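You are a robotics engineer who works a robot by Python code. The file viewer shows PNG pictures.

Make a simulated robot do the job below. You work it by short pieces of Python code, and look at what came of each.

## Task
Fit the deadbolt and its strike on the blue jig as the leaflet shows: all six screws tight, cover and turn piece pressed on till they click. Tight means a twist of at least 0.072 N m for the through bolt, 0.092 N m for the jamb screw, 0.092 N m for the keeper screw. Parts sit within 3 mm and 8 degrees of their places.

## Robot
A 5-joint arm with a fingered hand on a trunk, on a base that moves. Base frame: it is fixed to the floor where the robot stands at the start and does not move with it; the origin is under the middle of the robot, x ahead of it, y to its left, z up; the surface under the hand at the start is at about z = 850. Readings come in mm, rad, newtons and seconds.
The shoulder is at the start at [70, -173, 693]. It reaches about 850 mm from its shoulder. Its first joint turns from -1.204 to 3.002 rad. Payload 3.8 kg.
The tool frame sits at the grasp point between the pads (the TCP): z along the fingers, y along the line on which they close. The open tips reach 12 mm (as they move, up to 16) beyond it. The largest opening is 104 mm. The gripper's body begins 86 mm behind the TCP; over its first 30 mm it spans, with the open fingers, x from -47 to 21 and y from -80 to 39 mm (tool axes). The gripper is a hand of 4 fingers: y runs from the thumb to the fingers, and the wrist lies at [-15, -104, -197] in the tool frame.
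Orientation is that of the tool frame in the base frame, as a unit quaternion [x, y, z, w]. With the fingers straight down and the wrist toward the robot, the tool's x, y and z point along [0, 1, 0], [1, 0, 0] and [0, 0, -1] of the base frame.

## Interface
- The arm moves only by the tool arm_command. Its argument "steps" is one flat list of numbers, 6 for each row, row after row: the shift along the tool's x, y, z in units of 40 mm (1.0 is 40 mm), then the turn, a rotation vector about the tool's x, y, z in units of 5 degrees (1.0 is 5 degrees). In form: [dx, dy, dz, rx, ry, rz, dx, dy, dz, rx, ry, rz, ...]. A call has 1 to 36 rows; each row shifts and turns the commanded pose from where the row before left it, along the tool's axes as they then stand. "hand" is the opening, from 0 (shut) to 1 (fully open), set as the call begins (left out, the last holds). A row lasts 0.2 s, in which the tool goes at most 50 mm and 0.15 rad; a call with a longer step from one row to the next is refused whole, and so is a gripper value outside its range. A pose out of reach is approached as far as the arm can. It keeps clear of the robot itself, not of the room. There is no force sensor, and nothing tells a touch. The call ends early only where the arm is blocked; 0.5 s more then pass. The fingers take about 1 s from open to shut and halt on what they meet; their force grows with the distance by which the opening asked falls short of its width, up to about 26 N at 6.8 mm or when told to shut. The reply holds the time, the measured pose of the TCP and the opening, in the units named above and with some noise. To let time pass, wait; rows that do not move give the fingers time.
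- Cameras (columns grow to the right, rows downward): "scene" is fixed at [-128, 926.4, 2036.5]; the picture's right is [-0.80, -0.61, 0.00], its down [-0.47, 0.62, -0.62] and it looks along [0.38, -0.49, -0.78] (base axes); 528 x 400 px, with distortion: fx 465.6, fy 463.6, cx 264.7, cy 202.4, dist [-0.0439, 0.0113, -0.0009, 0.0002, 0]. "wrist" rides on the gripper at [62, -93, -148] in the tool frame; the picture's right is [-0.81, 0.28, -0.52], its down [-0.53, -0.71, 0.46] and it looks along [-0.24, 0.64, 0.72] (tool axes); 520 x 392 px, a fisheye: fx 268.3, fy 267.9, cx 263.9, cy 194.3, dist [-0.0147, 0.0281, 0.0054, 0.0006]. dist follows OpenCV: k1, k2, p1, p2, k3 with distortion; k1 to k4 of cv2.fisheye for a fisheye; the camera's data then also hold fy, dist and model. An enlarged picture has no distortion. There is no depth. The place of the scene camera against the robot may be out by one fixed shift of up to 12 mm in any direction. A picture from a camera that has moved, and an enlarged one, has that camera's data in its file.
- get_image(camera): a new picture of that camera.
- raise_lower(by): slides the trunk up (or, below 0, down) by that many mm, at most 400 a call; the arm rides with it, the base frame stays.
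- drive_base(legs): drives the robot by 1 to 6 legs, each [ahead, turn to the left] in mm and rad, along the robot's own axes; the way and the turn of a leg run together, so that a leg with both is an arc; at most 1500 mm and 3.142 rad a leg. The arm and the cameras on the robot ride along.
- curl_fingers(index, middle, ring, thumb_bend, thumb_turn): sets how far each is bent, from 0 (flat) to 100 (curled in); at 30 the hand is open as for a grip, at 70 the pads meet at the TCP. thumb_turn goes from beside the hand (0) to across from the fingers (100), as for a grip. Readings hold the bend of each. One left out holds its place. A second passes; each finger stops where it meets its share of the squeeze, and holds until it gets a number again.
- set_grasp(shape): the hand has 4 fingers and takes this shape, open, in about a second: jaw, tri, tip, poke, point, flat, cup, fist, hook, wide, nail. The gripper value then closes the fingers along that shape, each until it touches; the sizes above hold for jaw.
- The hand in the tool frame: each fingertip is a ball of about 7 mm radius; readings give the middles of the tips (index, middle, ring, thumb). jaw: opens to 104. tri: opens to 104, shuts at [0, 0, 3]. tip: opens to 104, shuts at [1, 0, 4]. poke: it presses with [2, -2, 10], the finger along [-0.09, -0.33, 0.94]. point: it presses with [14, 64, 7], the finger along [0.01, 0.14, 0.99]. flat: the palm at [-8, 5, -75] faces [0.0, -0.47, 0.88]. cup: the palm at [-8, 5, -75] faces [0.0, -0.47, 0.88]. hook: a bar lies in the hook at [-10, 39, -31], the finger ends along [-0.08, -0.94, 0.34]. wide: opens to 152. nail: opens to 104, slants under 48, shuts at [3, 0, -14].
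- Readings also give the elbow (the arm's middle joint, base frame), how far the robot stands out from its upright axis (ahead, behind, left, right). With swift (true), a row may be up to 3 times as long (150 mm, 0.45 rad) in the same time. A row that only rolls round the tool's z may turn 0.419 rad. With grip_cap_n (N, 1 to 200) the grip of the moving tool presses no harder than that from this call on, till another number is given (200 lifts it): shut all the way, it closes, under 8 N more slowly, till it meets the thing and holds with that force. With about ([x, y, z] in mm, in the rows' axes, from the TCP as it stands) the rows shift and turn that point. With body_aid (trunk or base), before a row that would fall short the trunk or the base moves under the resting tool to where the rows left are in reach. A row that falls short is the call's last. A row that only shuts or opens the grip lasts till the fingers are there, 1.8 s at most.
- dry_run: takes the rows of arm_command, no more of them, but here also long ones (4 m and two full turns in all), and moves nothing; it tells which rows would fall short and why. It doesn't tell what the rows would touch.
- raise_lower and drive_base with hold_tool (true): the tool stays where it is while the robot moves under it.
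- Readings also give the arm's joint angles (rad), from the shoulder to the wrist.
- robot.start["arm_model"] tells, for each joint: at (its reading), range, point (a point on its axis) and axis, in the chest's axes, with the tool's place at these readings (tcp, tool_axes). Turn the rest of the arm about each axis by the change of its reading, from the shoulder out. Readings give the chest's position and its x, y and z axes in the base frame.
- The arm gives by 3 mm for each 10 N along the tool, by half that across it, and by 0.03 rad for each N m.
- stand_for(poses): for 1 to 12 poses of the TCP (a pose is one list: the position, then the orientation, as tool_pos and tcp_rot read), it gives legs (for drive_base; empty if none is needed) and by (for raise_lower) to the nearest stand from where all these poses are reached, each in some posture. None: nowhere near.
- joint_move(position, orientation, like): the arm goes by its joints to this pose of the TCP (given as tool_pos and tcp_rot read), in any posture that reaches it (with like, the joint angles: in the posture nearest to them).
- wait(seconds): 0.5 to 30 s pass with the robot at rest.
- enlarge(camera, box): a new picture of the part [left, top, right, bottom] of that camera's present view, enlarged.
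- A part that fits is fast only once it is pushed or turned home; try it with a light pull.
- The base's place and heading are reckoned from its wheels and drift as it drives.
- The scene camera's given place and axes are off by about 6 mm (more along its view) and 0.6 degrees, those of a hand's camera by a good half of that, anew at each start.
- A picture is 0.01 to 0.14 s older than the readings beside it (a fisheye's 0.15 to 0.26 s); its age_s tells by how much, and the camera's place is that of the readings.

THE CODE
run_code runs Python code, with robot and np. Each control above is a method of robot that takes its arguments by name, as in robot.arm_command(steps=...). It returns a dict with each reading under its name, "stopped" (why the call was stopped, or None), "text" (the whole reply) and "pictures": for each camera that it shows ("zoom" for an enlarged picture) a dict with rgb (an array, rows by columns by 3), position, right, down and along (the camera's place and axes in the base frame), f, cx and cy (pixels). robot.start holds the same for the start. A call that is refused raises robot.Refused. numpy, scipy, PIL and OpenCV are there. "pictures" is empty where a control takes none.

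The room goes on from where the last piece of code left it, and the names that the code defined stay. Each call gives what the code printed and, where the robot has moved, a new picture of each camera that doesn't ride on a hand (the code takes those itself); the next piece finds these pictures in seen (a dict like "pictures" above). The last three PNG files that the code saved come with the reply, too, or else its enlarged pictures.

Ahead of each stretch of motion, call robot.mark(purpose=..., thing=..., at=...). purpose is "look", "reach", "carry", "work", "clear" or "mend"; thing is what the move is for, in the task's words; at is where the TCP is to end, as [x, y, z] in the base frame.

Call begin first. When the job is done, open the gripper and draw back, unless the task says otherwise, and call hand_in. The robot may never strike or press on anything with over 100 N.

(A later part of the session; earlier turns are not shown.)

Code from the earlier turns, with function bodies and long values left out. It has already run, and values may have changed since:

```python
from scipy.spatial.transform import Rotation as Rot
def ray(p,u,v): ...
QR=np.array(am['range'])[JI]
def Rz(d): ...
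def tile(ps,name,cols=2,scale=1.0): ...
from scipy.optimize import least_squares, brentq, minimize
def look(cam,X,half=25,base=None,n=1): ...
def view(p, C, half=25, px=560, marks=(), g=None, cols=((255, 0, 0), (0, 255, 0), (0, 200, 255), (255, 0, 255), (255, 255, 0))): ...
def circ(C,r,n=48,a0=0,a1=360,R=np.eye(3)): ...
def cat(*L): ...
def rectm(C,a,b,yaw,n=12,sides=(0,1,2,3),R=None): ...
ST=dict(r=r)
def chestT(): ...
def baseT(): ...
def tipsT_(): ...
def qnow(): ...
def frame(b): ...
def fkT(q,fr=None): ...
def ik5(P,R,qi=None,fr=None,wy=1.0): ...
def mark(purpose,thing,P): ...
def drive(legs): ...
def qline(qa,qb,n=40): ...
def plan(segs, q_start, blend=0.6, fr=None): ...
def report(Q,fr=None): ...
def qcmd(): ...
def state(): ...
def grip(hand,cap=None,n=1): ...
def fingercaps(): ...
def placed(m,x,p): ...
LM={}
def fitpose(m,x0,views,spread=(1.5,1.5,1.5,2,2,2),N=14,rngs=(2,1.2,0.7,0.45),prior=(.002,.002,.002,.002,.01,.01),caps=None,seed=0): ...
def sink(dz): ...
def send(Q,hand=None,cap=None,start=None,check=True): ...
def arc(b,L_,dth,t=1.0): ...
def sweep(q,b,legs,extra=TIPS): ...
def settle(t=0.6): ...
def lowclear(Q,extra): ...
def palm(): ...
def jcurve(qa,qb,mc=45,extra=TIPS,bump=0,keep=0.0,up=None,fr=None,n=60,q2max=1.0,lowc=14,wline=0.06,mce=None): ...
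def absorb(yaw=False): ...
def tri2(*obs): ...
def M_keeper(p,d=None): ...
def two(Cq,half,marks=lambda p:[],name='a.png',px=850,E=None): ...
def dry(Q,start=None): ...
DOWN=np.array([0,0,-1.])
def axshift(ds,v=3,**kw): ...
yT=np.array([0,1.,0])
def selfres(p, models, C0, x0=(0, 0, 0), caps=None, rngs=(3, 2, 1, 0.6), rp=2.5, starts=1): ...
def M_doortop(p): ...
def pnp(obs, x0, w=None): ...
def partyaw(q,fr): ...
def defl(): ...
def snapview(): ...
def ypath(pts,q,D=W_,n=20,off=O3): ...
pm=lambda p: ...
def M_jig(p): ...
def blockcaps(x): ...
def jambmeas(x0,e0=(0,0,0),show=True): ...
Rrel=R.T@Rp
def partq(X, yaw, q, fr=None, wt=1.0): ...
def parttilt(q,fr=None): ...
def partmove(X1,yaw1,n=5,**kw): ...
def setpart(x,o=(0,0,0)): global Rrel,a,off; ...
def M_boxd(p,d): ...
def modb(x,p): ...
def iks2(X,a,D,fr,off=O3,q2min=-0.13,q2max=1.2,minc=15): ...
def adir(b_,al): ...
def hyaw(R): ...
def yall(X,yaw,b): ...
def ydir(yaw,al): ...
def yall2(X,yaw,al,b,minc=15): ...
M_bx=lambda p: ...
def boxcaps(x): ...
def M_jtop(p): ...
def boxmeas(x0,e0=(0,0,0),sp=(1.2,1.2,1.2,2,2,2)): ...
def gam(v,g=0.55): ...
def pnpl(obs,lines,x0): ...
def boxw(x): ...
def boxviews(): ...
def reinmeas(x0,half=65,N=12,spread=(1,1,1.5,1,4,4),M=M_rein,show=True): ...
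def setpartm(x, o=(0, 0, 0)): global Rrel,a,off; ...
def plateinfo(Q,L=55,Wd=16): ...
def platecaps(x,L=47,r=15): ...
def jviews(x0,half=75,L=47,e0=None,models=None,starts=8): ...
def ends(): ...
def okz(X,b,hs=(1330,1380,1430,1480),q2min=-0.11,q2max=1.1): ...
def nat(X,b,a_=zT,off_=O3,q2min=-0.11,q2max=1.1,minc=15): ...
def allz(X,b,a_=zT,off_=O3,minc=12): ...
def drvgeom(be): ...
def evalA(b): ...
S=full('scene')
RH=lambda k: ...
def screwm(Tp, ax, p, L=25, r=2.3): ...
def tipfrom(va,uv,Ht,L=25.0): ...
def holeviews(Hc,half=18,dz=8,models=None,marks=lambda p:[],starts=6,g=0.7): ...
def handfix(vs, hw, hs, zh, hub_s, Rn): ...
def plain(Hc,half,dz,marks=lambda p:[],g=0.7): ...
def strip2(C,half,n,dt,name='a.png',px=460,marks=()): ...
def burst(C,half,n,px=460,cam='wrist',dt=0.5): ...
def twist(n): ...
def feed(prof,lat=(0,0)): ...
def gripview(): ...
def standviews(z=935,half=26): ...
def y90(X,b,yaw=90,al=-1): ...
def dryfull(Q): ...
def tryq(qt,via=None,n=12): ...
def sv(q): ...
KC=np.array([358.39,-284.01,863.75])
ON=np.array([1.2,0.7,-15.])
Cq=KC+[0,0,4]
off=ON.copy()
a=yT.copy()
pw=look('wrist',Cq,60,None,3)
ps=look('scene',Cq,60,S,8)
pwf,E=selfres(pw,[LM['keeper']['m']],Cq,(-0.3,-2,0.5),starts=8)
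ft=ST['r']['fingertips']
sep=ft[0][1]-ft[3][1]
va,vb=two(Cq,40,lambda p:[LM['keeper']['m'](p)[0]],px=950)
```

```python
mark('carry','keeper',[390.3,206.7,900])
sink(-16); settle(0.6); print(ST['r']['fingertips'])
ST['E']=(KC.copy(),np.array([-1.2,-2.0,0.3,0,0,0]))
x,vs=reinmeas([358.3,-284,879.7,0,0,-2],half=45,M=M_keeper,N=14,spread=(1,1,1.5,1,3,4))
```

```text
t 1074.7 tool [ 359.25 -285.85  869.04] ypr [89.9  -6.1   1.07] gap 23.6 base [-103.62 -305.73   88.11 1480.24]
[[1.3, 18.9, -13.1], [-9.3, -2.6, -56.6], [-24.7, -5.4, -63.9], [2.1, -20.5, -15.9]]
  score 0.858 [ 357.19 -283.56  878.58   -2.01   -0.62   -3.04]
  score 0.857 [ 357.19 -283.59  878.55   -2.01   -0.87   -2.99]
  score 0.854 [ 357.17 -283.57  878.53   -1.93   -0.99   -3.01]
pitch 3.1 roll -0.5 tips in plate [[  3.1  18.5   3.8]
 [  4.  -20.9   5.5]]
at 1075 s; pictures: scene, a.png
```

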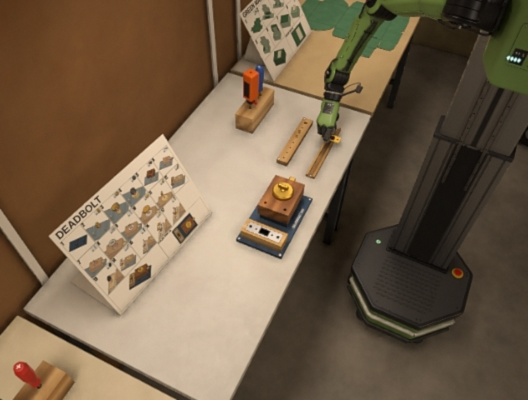

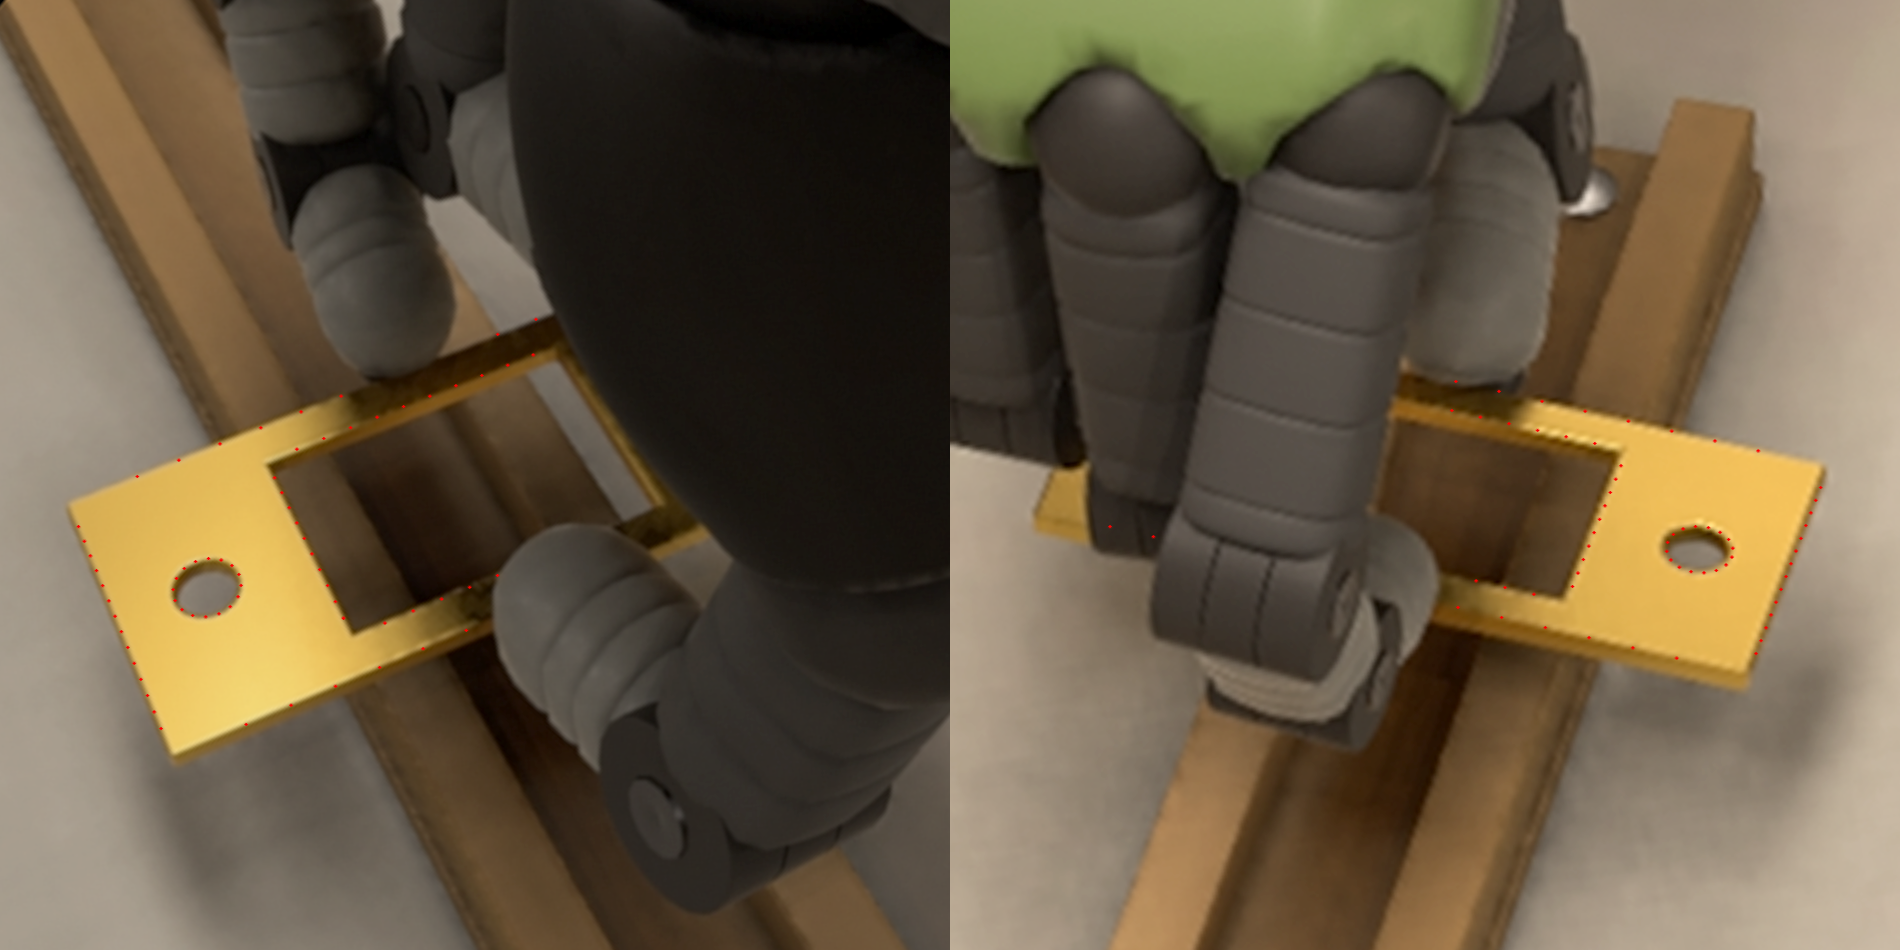

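```python
setpartm(x); print(off.round(2),a.round(3)); b0=baseT().copy(); XR=np.array([390.2,206.8,899.])
for L_ in (320,350,380):
    bb=arc(b0,L_,0)
    for h in (1480,1465,1450,1435):
        fr=frame(np.r_[bb[:3],h]); q=partq(XR,0,np.array([-0.95,1.0,1.4,0.25,1.1]),fr); print(L_,h,parttilt(q,fr),q.round(2))
qs=qcmd()
for X in ([385,-150,995],[400,-140,995],[380,-200,995],[420,-150,995]):
    print(X,[(round(partyaw(s,None)),s.round(2).tolist()) for s in iks2(np.array(X,float),a,DOWN,chestT(),off=off,q2max=1.4)])
```

```text
[ 4.4   0.38 -9.32] [-0.159 -0.029  0.987]
320 1480 [-10.57  -8.02] [-0.79  0.86  1.32  0.29  0.78]
320 1465 [-7.81 -6.45] [-0.84  0.93  1.37  0.28  0.88]
320 1450 [-4.87 -4.25] [-0.89  1.    1.41  0.28  0.99]
320 1435 [-1.62 -1.42] [-0.95  1.09  1.45  0.29  1.12]
350 1480 [-8.17 -5.78] [-0.85  0.88  1.31  0.34  0.83]
350 1465 [-5.21 -3.92] [-0.91  0.95  1.36  0.33  0.93]
350 1450 [-1.99 -1.52] [-0.96  1.03  1.4   0.34  1.04]
350 1435 [1.75 1.24] [-1.01  1.11  1.42  0.37  1.16]
380 1480 [-5.97 -3.81] [-0.91  0.89  1.3   0.39  0.86]
380 1465 [-2.8  -1.84] [-0.96  0.96  1.34  0.39  0.97]
380 1450 [0.74 0.47] [-1.01  1.03  1.37  0.41  1.07]
380 1435 [4.89 2.72] [-1.06  1.1   1.37  0.46  1.19]
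[385, -150, 995] [(-99, [-1.01, 1.07, 2.08, -1.31, 2.57])]
[400, -140, 995] [(-94, [-1.04, 1.15, 2.03, -1.22, 2.59])]
[380, -200, 995] [(-107, [-1.12, 1.06, 2.11, -1.35, 2.76])]
[420, -150, 995] []
at 1075 s; pictures: scene
```

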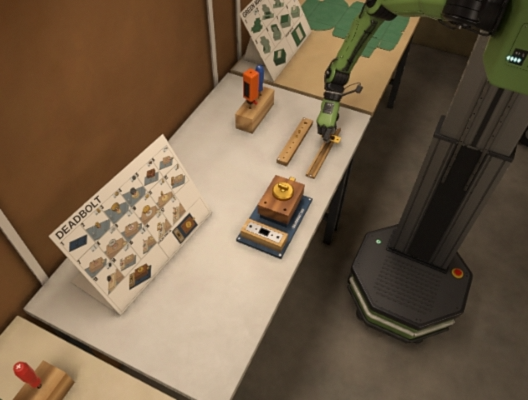

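```python
L_=365; bP=arc(b0,L_,0); frP=frame(np.r_[bP[:3],1447]); qP=partq(XR,0,np.array([-0.95,1.0,1.4,0.25,1.1]),frP); print(qP.round(2),parttilt(qP,frP))
frD=frame(bP)
def near(X,qref,fr,q2max=1.1):
    hi=QR[:,1]-0.05; hi[1]=q2max; lo=QR[:,0]+0.08
    def f(q):
        P,R=fkT(q,fr); return np.r_[(P+R@off-X),(q-qref)*8,(R@a-DOWN)*12]
    return least_squares(f,np.clip(qref,lo+.01,hi-.01),bounds=(lo,hi)).x
qC=near(np.array([392,215,1002.]),qP,frD); print(qC.round(2),parttilt(qC,frD),partyaw(qC,frD),fkT(qC)[0])
EXK=[(0,22,-14,9),(0,-22,-14,9),(0,44,-25,11),(0,-46,-24,11),(-30,5,-32,11)]+[tuple(off+Rrel@np.array([i*30,j*11,-1]))+(6,) for i in(-1,1) for j in(-1,1)]
Qc=jcurve(qs,qC,extra=EXK,bump=5,lowc=18,mc=40,q2max=1.1,wline=0.08); Q=plan([(Qc,24)],qs); plateinfo(Q,35,15); print(dry(Q)); print([lowclear([q_],EXK) for q_ in Q])
sweep(qC,b0,[(L_,0)],extra=EXK)
```

```text
[-1.    1.05  1.39  0.38  1.09] [0.14 0.1 ]
[-0.95  1.1   1.13  1.03  1.09] [ 15.95 -11.76] 15.473048884536091 [ 379.679 -146.932  991.256]
[ 357.3 -278.8  885. ] -1.0 [-2.22 -0.74] 881.5 -294.0 [-1.01  0.79  1.17  0.58  0.81]
[ 360.3 -263.5  900.5] 1.2 [ 0.25 -2.98] 897.6 -279.0 [-1.02  0.83  1.17  0.65  0.85]
[ 363.2 -246.6  917.2] 3.7 [ 3.02 -5.06] 912.2 -264.0 [-1.02  0.88  1.17  0.72  0.89]
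[ 366.2 -229.2  933.7] 6.1 [ 5.77 -6.78] 926.8 -247.0 [-1.02  0.93  1.17  0.79  0.93]
[ 369.2 -211.5  949.9] 8.5 [ 8.42 -8.21] 941.1 -231.0 [-1.01  0.97  1.16  0.85  0.97]
[ 372.3 -193.4  965.6] 10.8 [10.9 -9.4] 955.2 -214.0 [-1.    1.01  1.16  0.91  1.  ]
[ 375.5 -175.   980.9] 12.9 [ 13.18 -10.45] 969.0 -197.0 [-0.98  1.05  1.15  0.97  1.04]
[ 378.5 -157.7  995. ] 14.7 [ 15.15 -11.35] 981.9 -180.0 [-0.96  1.09  1.14  1.01  1.08]
[ 379.8 -149.7 1001.2] 15.5 [ 15.97 -11.77] 987.5 -173.0 [-0.95  1.1   1.13  1.03  1.09]
every row is in reach
[12.7, 28.8, 45.2, 60.6, 75.8, 90.7, 104.2, 115.5, 120.5]
sweep (99, 'leaflet') low 17 end [ -91.7   59.1   88.1 1480.1]
at 1075 s; pictures: scene
```

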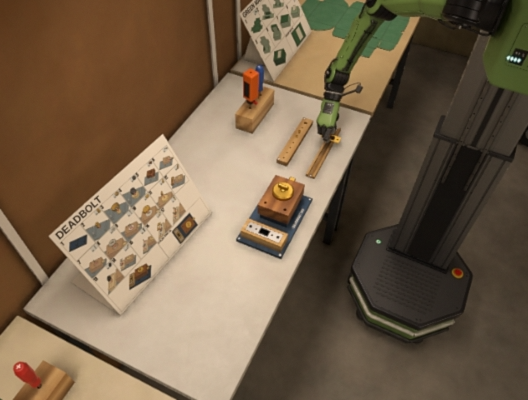

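```python
qC=near(np.array([392,215,1009.]),qP,frD); Qc=jcurve(qs,qC,extra=EXK,bump=5,lowc=18,mc=40,q2max=1.1,wline=0.08); Q=plan([(Qc,26)],qs); report(Q); sweep(qC,b0,[(L_,0)],extra=EXK)
send(Q); ft=ST['r']['fingertips']; print(ft); assert 36<ft[0][1]-ft[3][1]<43
drive([(L_,0)]); qs=qcmd(); state(); print(ST['r']['fingertips'],qs.round(2))
for h in (1465,1455,1447,1440):
    fr=frame(np.r_[baseT()[:3],h]); q=partq(XR,0,qP,fr); print(h,parttilt(q,fr),q.round(2))
```

```text
rows 9 clear (72, 'table') end [ 379.4 -146.7  998.3] [107.68 -26.04  11.27] [-0.94  1.1   1.11  1.08  1.1 ]
sweep (95, 'leaflet') low 23 end [ -91.7   59.1   88.1 1480.1]
t 1077.5 tool [ 379.5  -145.09  998.24] ypr [107.74 -26.04  11.17] gap 23.6 base [-103.74 -305.81   88.11 1480.14]
[[1.3, 18.9, -13.1], [-9.3, -2.6, -56.6], [-24.7, -5.4, -63.9], [2.1, -20.5, -15.9]]
base [ -89.211   52.743   87.766 1479.34 ]
t 1080.0 tool [394.97 209.5  998.74] ypr [107.63 -26.14  11.3 ] gap 23.3 base [ -89.21   52.74   87.77 1479.34]
[[1.3, 18.9, -13.1], [-9.3, -2.6, -56.6], [-26.7, -3.8, -63.1], [0.7, -20.5, -13.8]] [-0.94  1.1   1.11  1.08  1.1 ]
1465 [-4.73 -3.48] [-0.92  0.95  1.37  0.34  0.93]
1455 [-2.57 -1.91] [-0.96  1.    1.39  0.34  1.01]
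1447 [-0.71 -0.52] [-0.98  1.04  1.41  0.35  1.07]
1440 [1.06 0.75] [-1.01  1.08  1.42  0.36  1.13]
at 1080 s; pictures: scene
```

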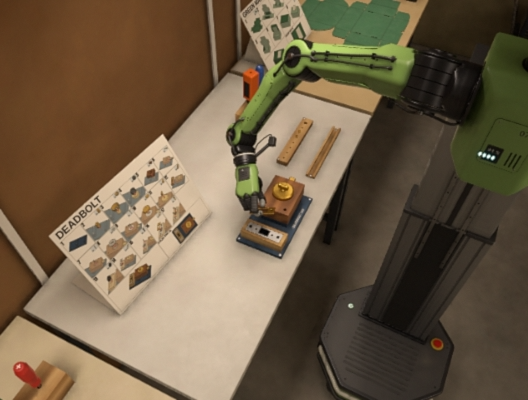

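```python
hP=1444.; dzT=baseT()[3]-hP; qE=partq(XR+[0,2,dzT],0,qP); print(qE.round(2),parttilt(qE))
Qc=jcurve(qs,qE,extra=EXK,bump=0,lowc=18,mc=40,q2max=1.12,wline=0.15); Q=plan([(Qc,22)],qs); plateinfo(Q,35,15); print([lowclear([q_],EXK) for q_ in Q])
send(Q); settle(0.6); defl()
def M_rtop(p): return cat(rectm([390.1,207.4,894.2],110.1,31.7,0,16),circ([364.1,207.4,894.2],3.17,14),circ([416.1,207.4,894.2],3.17,14))
x0=np.r_[XR+[0,2,dzT],0,0,0]
ps=look('scene',[390.3,206.8,915],90,S,6); pw=look('wrist',[385,200,905],100,None,3)
pwf,E=selfres(pw,[LM['jamb']['m'],M_jig,M_doortop],[390,205,890],(0,0,0),caps=fingercaps()+palm()[:2]+platecaps(x0,28),starts=24); ST['E']=E
x=fitpose(M_keeper,np.r_[x0[:3]-E[1][:3],0,0,0],[pwf,ps],N=20,spread=(2.5,2.5,2,1.5,2,2),caps=fingercaps()+palm()[:2])
vs=[view(p,[390.3,206.8,915],72,950,marks=[placed(M_keeper,x,p)[0],LM['jamb']['m'](p)[0],M_doortop(p)[0]]) for p in (pwf,ps)]; tile(vs,'a.png',2)
```

```text
[-0.99  1.06  1.42  0.35  1.09] [-0.15 -0.11]
[ 395.   207.2 1002.7] 15.5 [ 16.24 -11.66] 988.9 184.0 [-0.95  1.11  1.14  1.03  1.1 ]
[394.3 207.6 991.3] 13.3 [13.78 -9.63] 979.2 186.0 [-0.97  1.11  1.18  0.93  1.1 ]
[393.4 207.9 979.7] 11.1 [11.15 -7.6 ] 969.4 187.0 [-0.98  1.11  1.23  0.83  1.1 ]
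[392.6 208.2 968.5] 8.8 [ 8.48 -5.71] 960.1 188.0 [-1.    1.11  1.28  0.72  1.1 ]
[391.9 208.4 957.8] 6.4 [ 5.82 -3.96] 951.3 190.0 [-1.    1.1   1.32  0.61  1.1 ]
[391.2 208.6 947.6] 3.8 [ 3.25 -2.33] 943.1 191.0 [-1.    1.09  1.36  0.5   1.1 ]
[390.5 208.7 938.5] 1.3 [ 0.9  -0.81] 935.7 193.0 [-1.    1.07  1.4   0.4   1.09]
[390.2 208.8 934.3] -0.0 [-0.15 -0.11] 932.2 194.0 [-0.99  1.06  1.42  0.35  1.09]
[54.3, 47.2, 38.7, 30.3, 22.4, 15.2, 9.1, 6.7]
t 1082.1 tool [392.64 208.54 925.54] ypr [92.12 -9.06  1.3 ] gap 23.4 base [ -87.82   53.59   87.78 1479.64]
cmd [393.09 208.82 924.44] defl [-1.04  0.86  0.3 ] tips [[1.3, 18.9, -13.1], [-9.3, -2.6, -56.6], [-26.7, -3.8, -63.1], [0.7, -20.5, -13.8]] [71.0, 99.0, 100.0, 50.0, 100.0]
selfres [ 2.74 -2.19 -0.9  -0.02  0.08  0.03] score 0.42 n 264
  score 0.611 [387.5  208.6  937.67   3.85  -3.45  -2.17]
  score 0.611 [387.32 208.53 937.65   2.58  -3.18  -3.56]
  score 0.605 [387.3  208.54 937.65   2.07  -2.58  -4.21]
at 1083 s; pictures: scene, a.png
```

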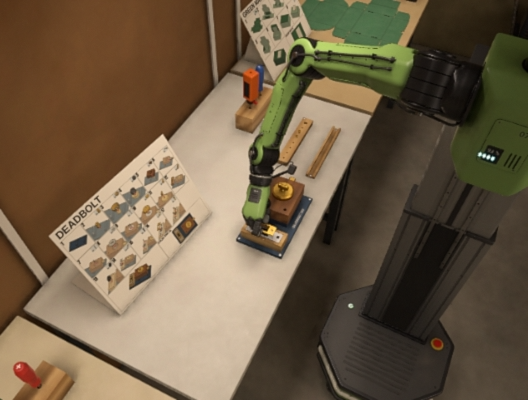

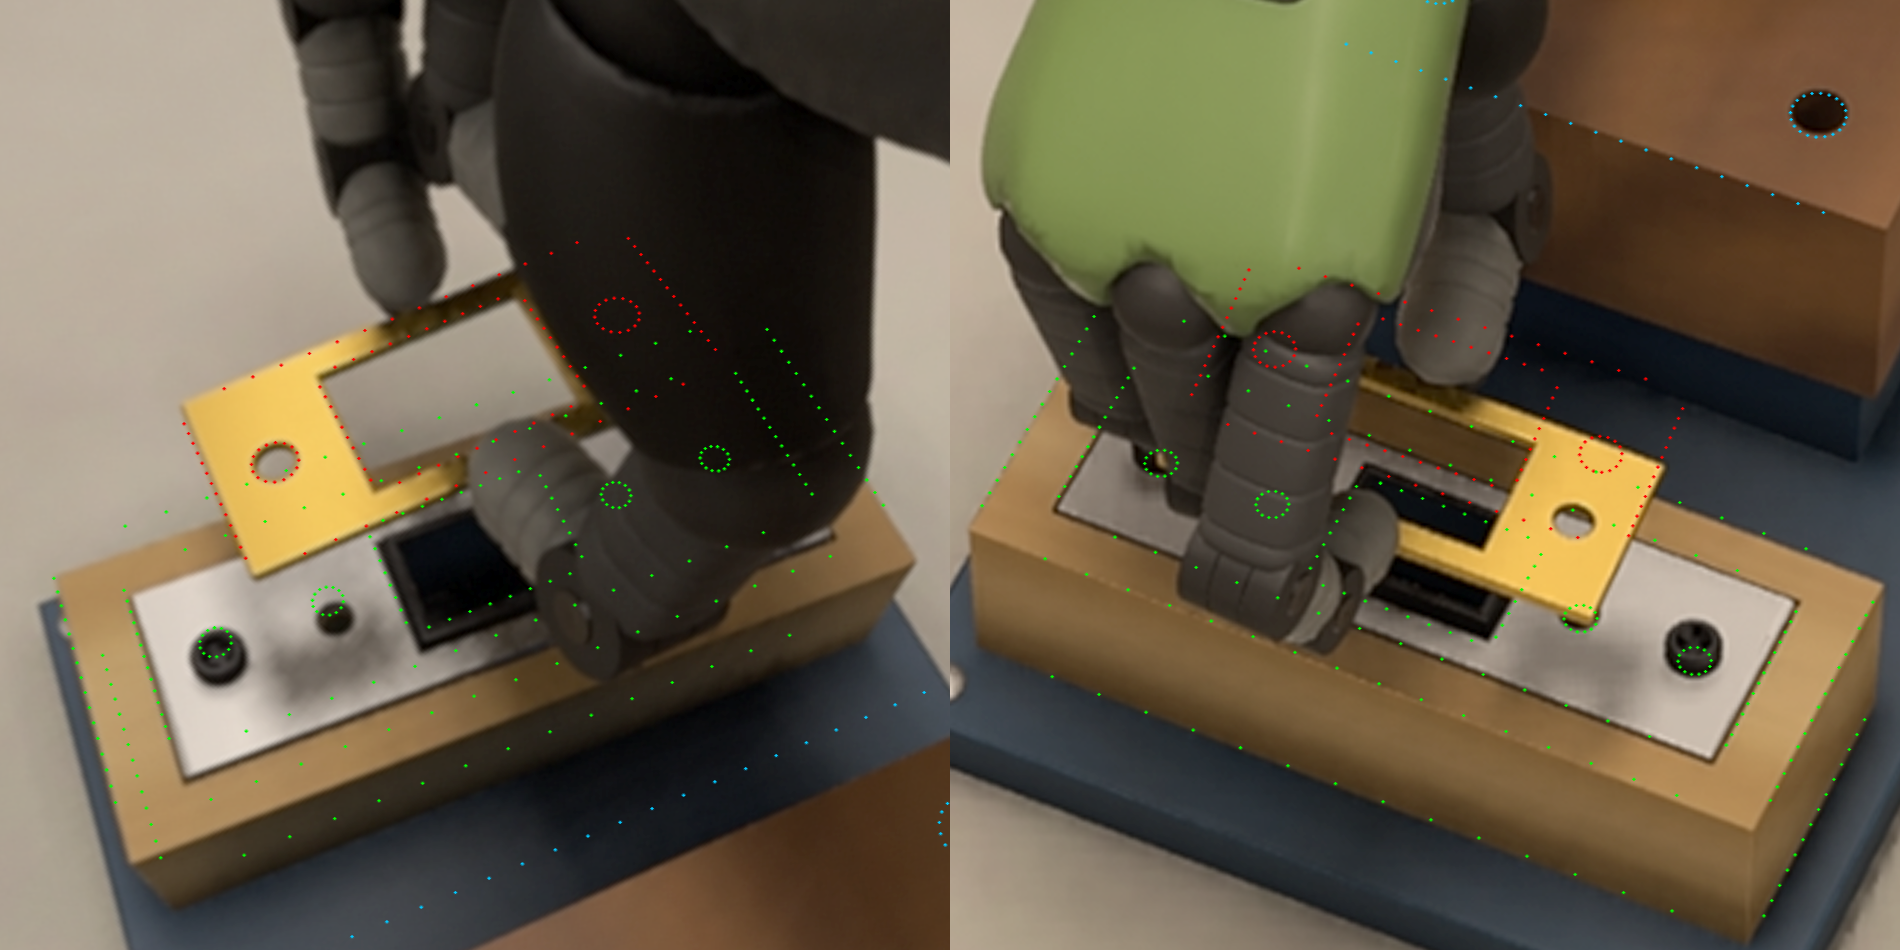

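```python
va,vb=vs; C0=np.array([390,205,890.])
def manres(v,E0,obs,C0):
    # v: a view of the wrist picture corrected by E0; obs: (table point, pixel)
    rays=[ray(v,*uv) for X,uv in obs]; dR0=Rot.from_rotvec(np.radians(E0[1][3:])).as_matrix(); pos=E0[0]+E0[1][:3]+dR0@(v['position']-E0[0]); rays=[dR0@r for r in rays]
    def f(x):
        dR=Rz(x[3]); o=[]
        for (X,uv),r in zip(obs,rays): d=C0+dR@(np.array(X,float)-C0)+x[:3]-pos; o.append(np.cross(d,r))
        return np.r_[np.concatenate(o),x[2]*0.3,x[3]*0.5]
    s=least_squares(f,np.zeros(4)); print('manres',s.x.round(2),np.abs(s.fun).max().round(2)); return s.x
e=manres(va,E,[((324.3,181.8,893.5),(131,863)),((324.3,231.6,893.5),(55,577)),((456.3,181.8,893.5),(915,560)),((335.1,191.5,894.2),(186,778)),((335.1,223.2,894.2),(133,598)),((324.3,181.8,862),(176,910))],C0)
pwf,E=selfres(pw,[LM['jamb']['m'],M_jig,M_doortop],C0,e[:3],caps=fingercaps()+palm()[:2]+platecaps(x0,28),starts=1,rngs=(1.5,1,0.6)); ST['E']=E
x=fitpose(M_keeper,np.r_[x0[:3]-E[1][:3],0,0,0],[pwf,ps],N=20,spread=(1.5,1.5,1.5,1.5,2,2),caps=fingercaps()+palm()[:2])
vs=[view(p,[390.3,206.8,915],72,950,marks=[placed(M_keeper,x,p)[0],LM['jamb']['m'](p)[0],M_doortop(p)[0]]) for p in (pwf,ps)]; tile(vs,'a.png',2)
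```

```text
manres [ 2.75 -7.56 -1.12 -0.46] 0.47
selfres [ 2.73 -7.39 -1.08 -0.01  0.1   0.06] score 0.6 n 276
  score 0.834 [387.99 216.75 932.99   2.08   0.56  -4.26]
  score 0.834 [387.98 216.78 933.     2.16   0.35  -4.28]
  score 0.834 [387.99 216.76 933.02   2.09   0.59  -4.39]
at 1083 s; pictures: a.png
```

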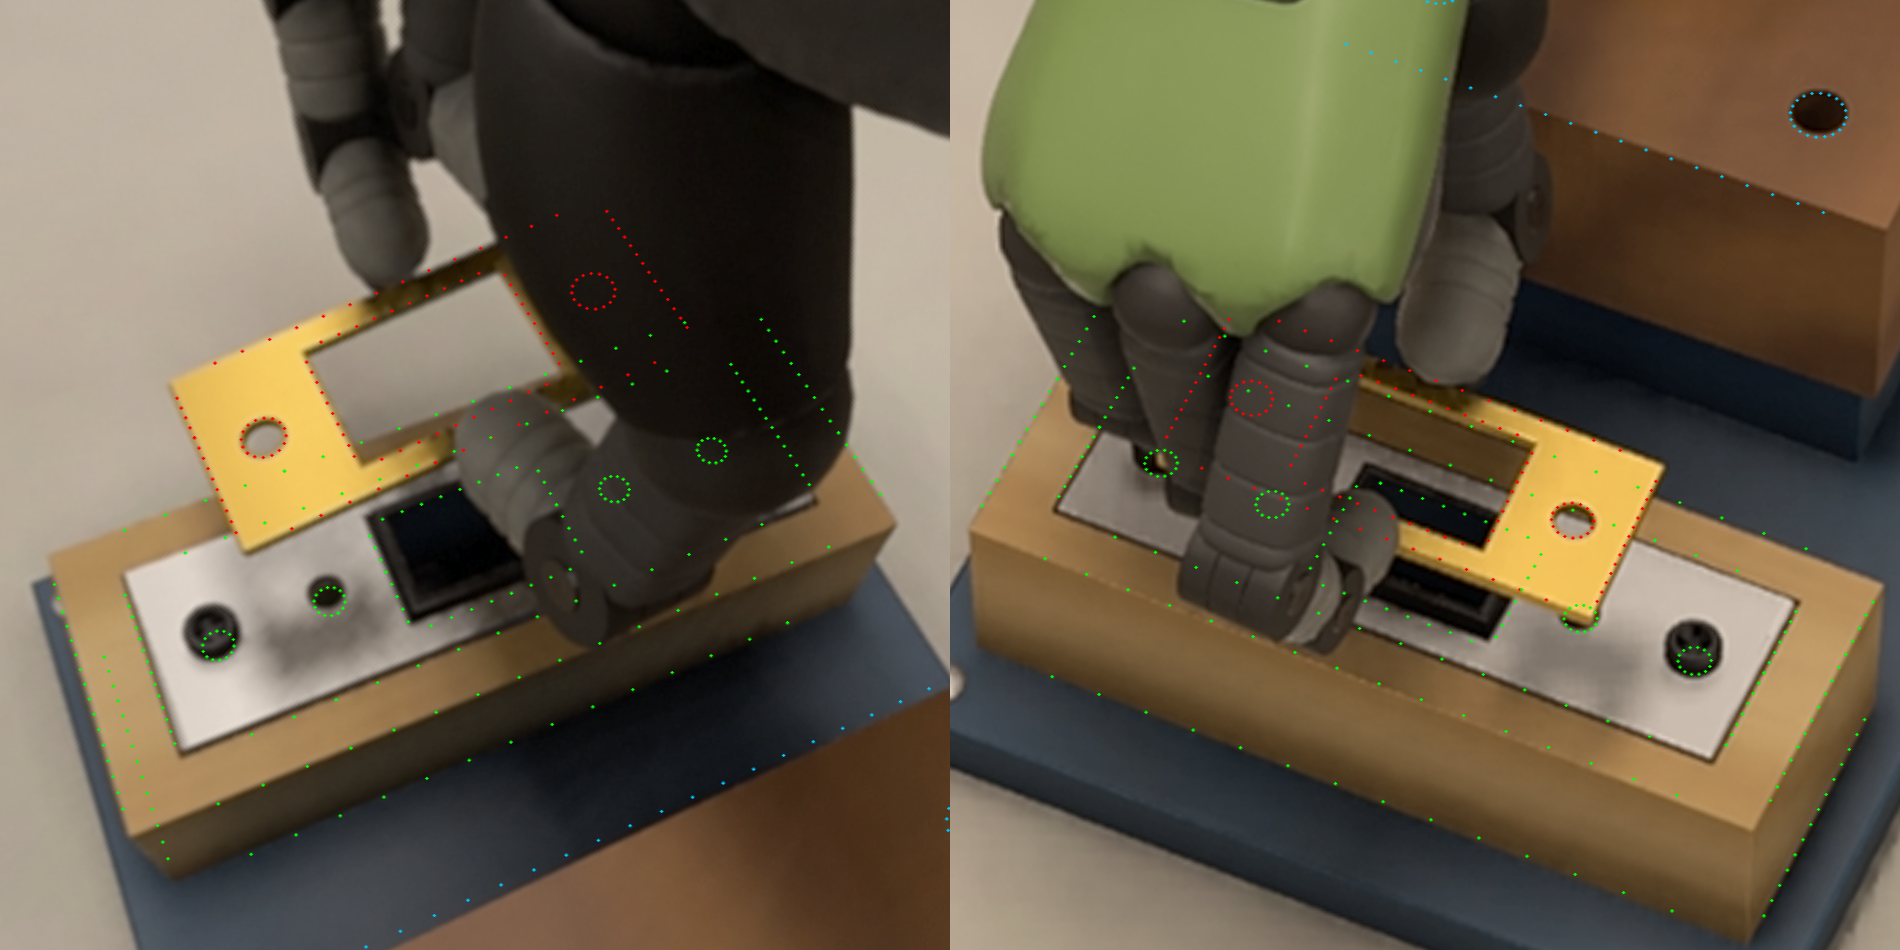

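```python
va,vb=vs
obs=[(va,(-34.7,14.85,0),(168,383)),(va,(-34.7,-14.85,0),(244,548)),(va,(-26,0,0),(264,438)),(va,(-15.9,10.85,0),(303,352)),(va,(-15.9,-10.85,0),(360,464)),(va,(15.9,10.85,0),(498,266)),
     (vb,(-34.7,14.85,0),(643,613)),(vb,(-34.7,-14.85,0),(713,465)),(vb,(-26,0,0),(624,520)),(vb,(-15.9,10.85,0),(533,549)),(vb,(-15.9,-10.85,0),(586,442))]
xp=pnp(obs,x); xk=(x+xp)/2
absorb(); setpart(xk); qs=ik5(*ST['cmd'],qnow()); XR=np.array([390.25,206.7,899.])
for h in (1450,1443,1436,1430):
    fr=frame(np.r_[baseT()[:3],h]); q=partq(XR,0,qs,fr); print(h,parttilt(q,fr),q.round(2))
```

```text
pnp [387.99 216.76 932.77   2.41   0.54  -3.39] res [ 0.1 -0.1 -0.   0.3 -0.1 -0.1 -0.4 -0.2  0.1  0.7 -0.1  0.  -0.3  0.2 -0.  -0.2 -0.2 -0.2 -0.   0.2  0.1 -0.1]
1450 [-1.56 -0.97] [-0.99  1.03  1.37  0.41  1.11]
1443 [0.27 0.16] [-1.01  1.06  1.38  0.42  1.17]
1436 [2.24 1.24] [-1.03  1.1   1.38  0.44  1.22]
1430 [4.05 2.08] [-1.05  1.12  1.38  0.47  1.27]
at 1083 s; pictures: none, as the robot has not moved
```

```python
dzT=baseT()[3]-1444; q1=partq(XR+[0,0.3,dzT],0,qs); print(parttilt(q1),q1.round(2))
Q=plan([(qline(qs,q1,10),7)],qs); send(Q); sink(dzT-9.5); settle(0.6); defl()
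def kmeas(x0,half=58,N=16):
    ps=look('scene',[388,206.8,900],half*1.25,S,8); pw=look('wrist',[380,203,898],half*1.45,None,4)
    pwf,E=selfres(pw,[M_jtop,M_rtop],[380,205,894],ST['E'][1][:3],caps=fingercaps()+palm()[:2]+platecaps(x0,28),starts=8); ST['E']=E
    x=fitpose(M_keeper,x0,[pwf,ps],N=N,spread=(1.2,1.2,1.2,1,1.5,1.5),caps=fingercaps()+palm()[:2])
    vs=[view(p,[378,206.8,900],half,950,marks=[placed(M_keeper,x,p)[0],M_rtop(p)[0]]) for p in (pwf,ps)]; tile(vs,'a.png',2); return x,vs
x,vs=kmeas(np.r_[XR+[0,0.3,9.5],0,0,0])
```

```text
[0.01 0.  ] [-1.01  1.06  1.38  0.42  1.16]
t 1083.9 tool [391.22 207.11 927.82] ypr [ 89.72 -12.77   1.63] gap 23.4 base [ -90.55   60.98   87.78 1480.62]
t 1084.9 tool [390.65 206.31 901.82] ypr [ 89.72 -12.55   1.61] gap 23.3 base [ -92.72   61.31   87.78 1456.12]
cmd [392.1  206.32 901.  ] defl [-1.35 -0.03  0.61] tips [[1.3, 18.9, -13.1], [-9.3, -2.6, -56.6], [-26.7, -3.8, -63.1], [3.2, -20.4, -13.5]] [71.0, 99.0, 100.0, 50.0, 100.0]
selfres [ 0.49 -0.16  4.21 -0.    0.   -0.05] score 0.81 n 92
  score 0.877 [388.98 206.18 908.34  -2.96  -1.03   0.79]
  score 0.877 [388.94 206.14 908.11  -2.99  -1.39   1.34]
  score 0.877 [389.01 206.21 908.35  -2.93  -1.05   0.76]
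at 1085 s; pictures: scene, a.png
```

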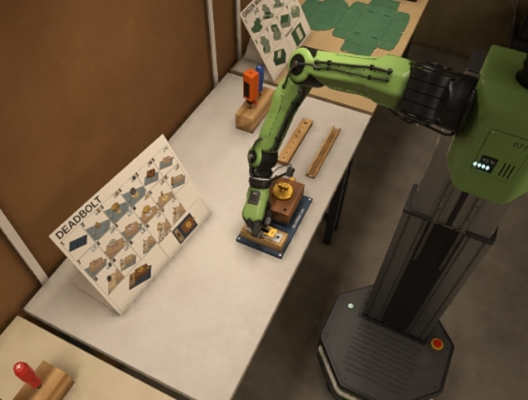

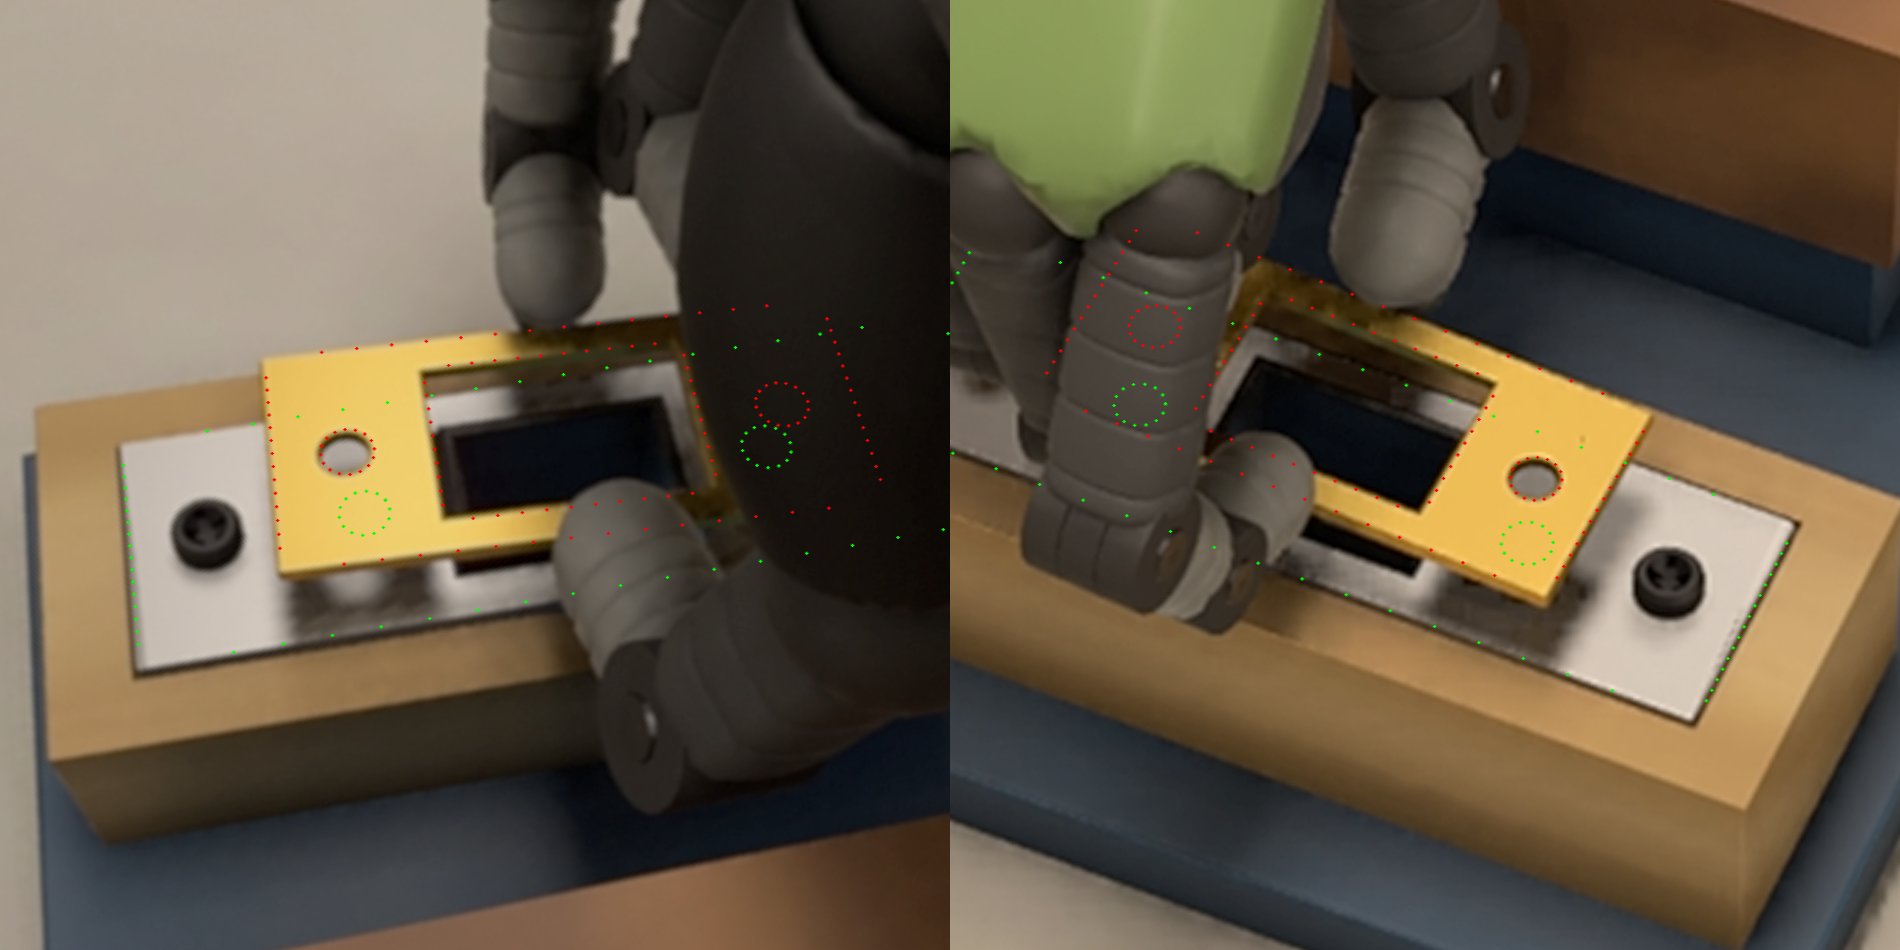

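```python
setpart(x); qs=ik5(*ST['cmd'],qnow()); q1=partq(np.array([390.2,206.7,908.0]),-0.3,qs); print(parttilt(q1),q1.round(2))
send(np.array([qs+(q1-qs)*t for t in (0.3,0.7,1.0)])); sink(6.5); settle(0.6); defl()
ST['E']=(ST['E'][0],np.array([0.8,1.5,1.5,0,0,0])); x,vs=kmeas(np.array([390.2,206.7,901.5,0,0,0]),half=50)
```

```text
[-1.56 -0.9 ] [-0.99  1.04  1.36  0.44  1.08]
t 1086.5 tool [393.18 208.25 899.22] ypr [ 92.37 -10.56   2.54] gap 23.4 base [ -92.27   61.53   87.78 1456.12]
t 1087.1 tool [394.16 208.05 892.22] ypr [ 92.36 -10.42   2.75] gap 23.4 base [ -90.64   61.51   87.78 1448.62]
cmd [393.6  207.23 894.31] defl [ 0.53  0.73 -1.9 ] tips [[1.9, 18.2, -12.8], [-9.3, -2.6, -56.6], [-26.7, -3.8, -63.1], [1.7, -22.3, -13.7]] [72.0, 99.0, 100.0, 50.0, 100.0]
selfres [ 0.22 -0.8   3.79 -0.    0.01 -0.24] score 0.85 n 89
  score 0.885 [392.08 207.2  900.01   1.8    3.42   0.45]
  score 0.885 [392.05 207.28 899.86   1.83   2.85   1.01]
  score 0.872 [392.13 207.34 900.35   2.15   3.94  -0.29]
at 1088 s; pictures: scene, a.png
```

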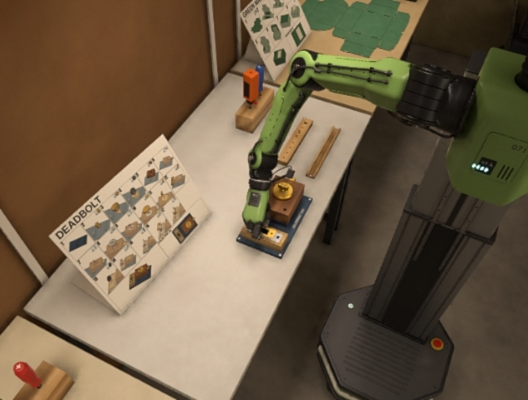

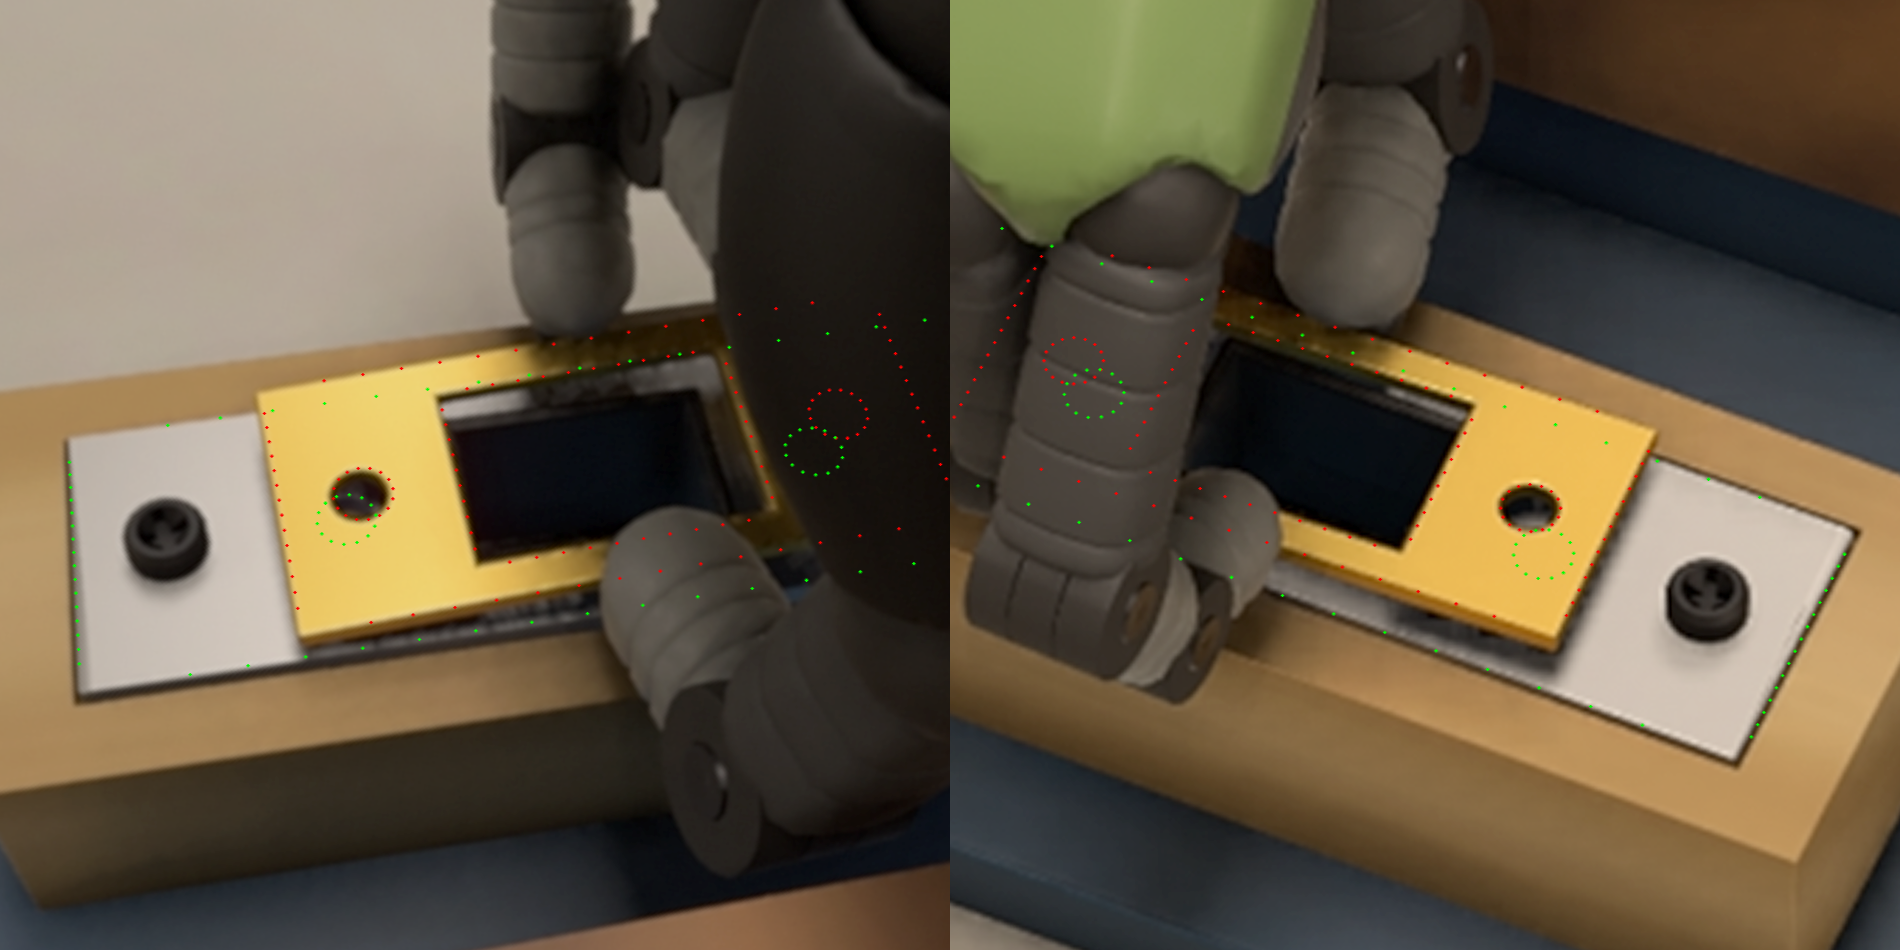

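View /tmp/a.png

```text
The path /tmp/a.png does not exist. Please provide a valid path.
```

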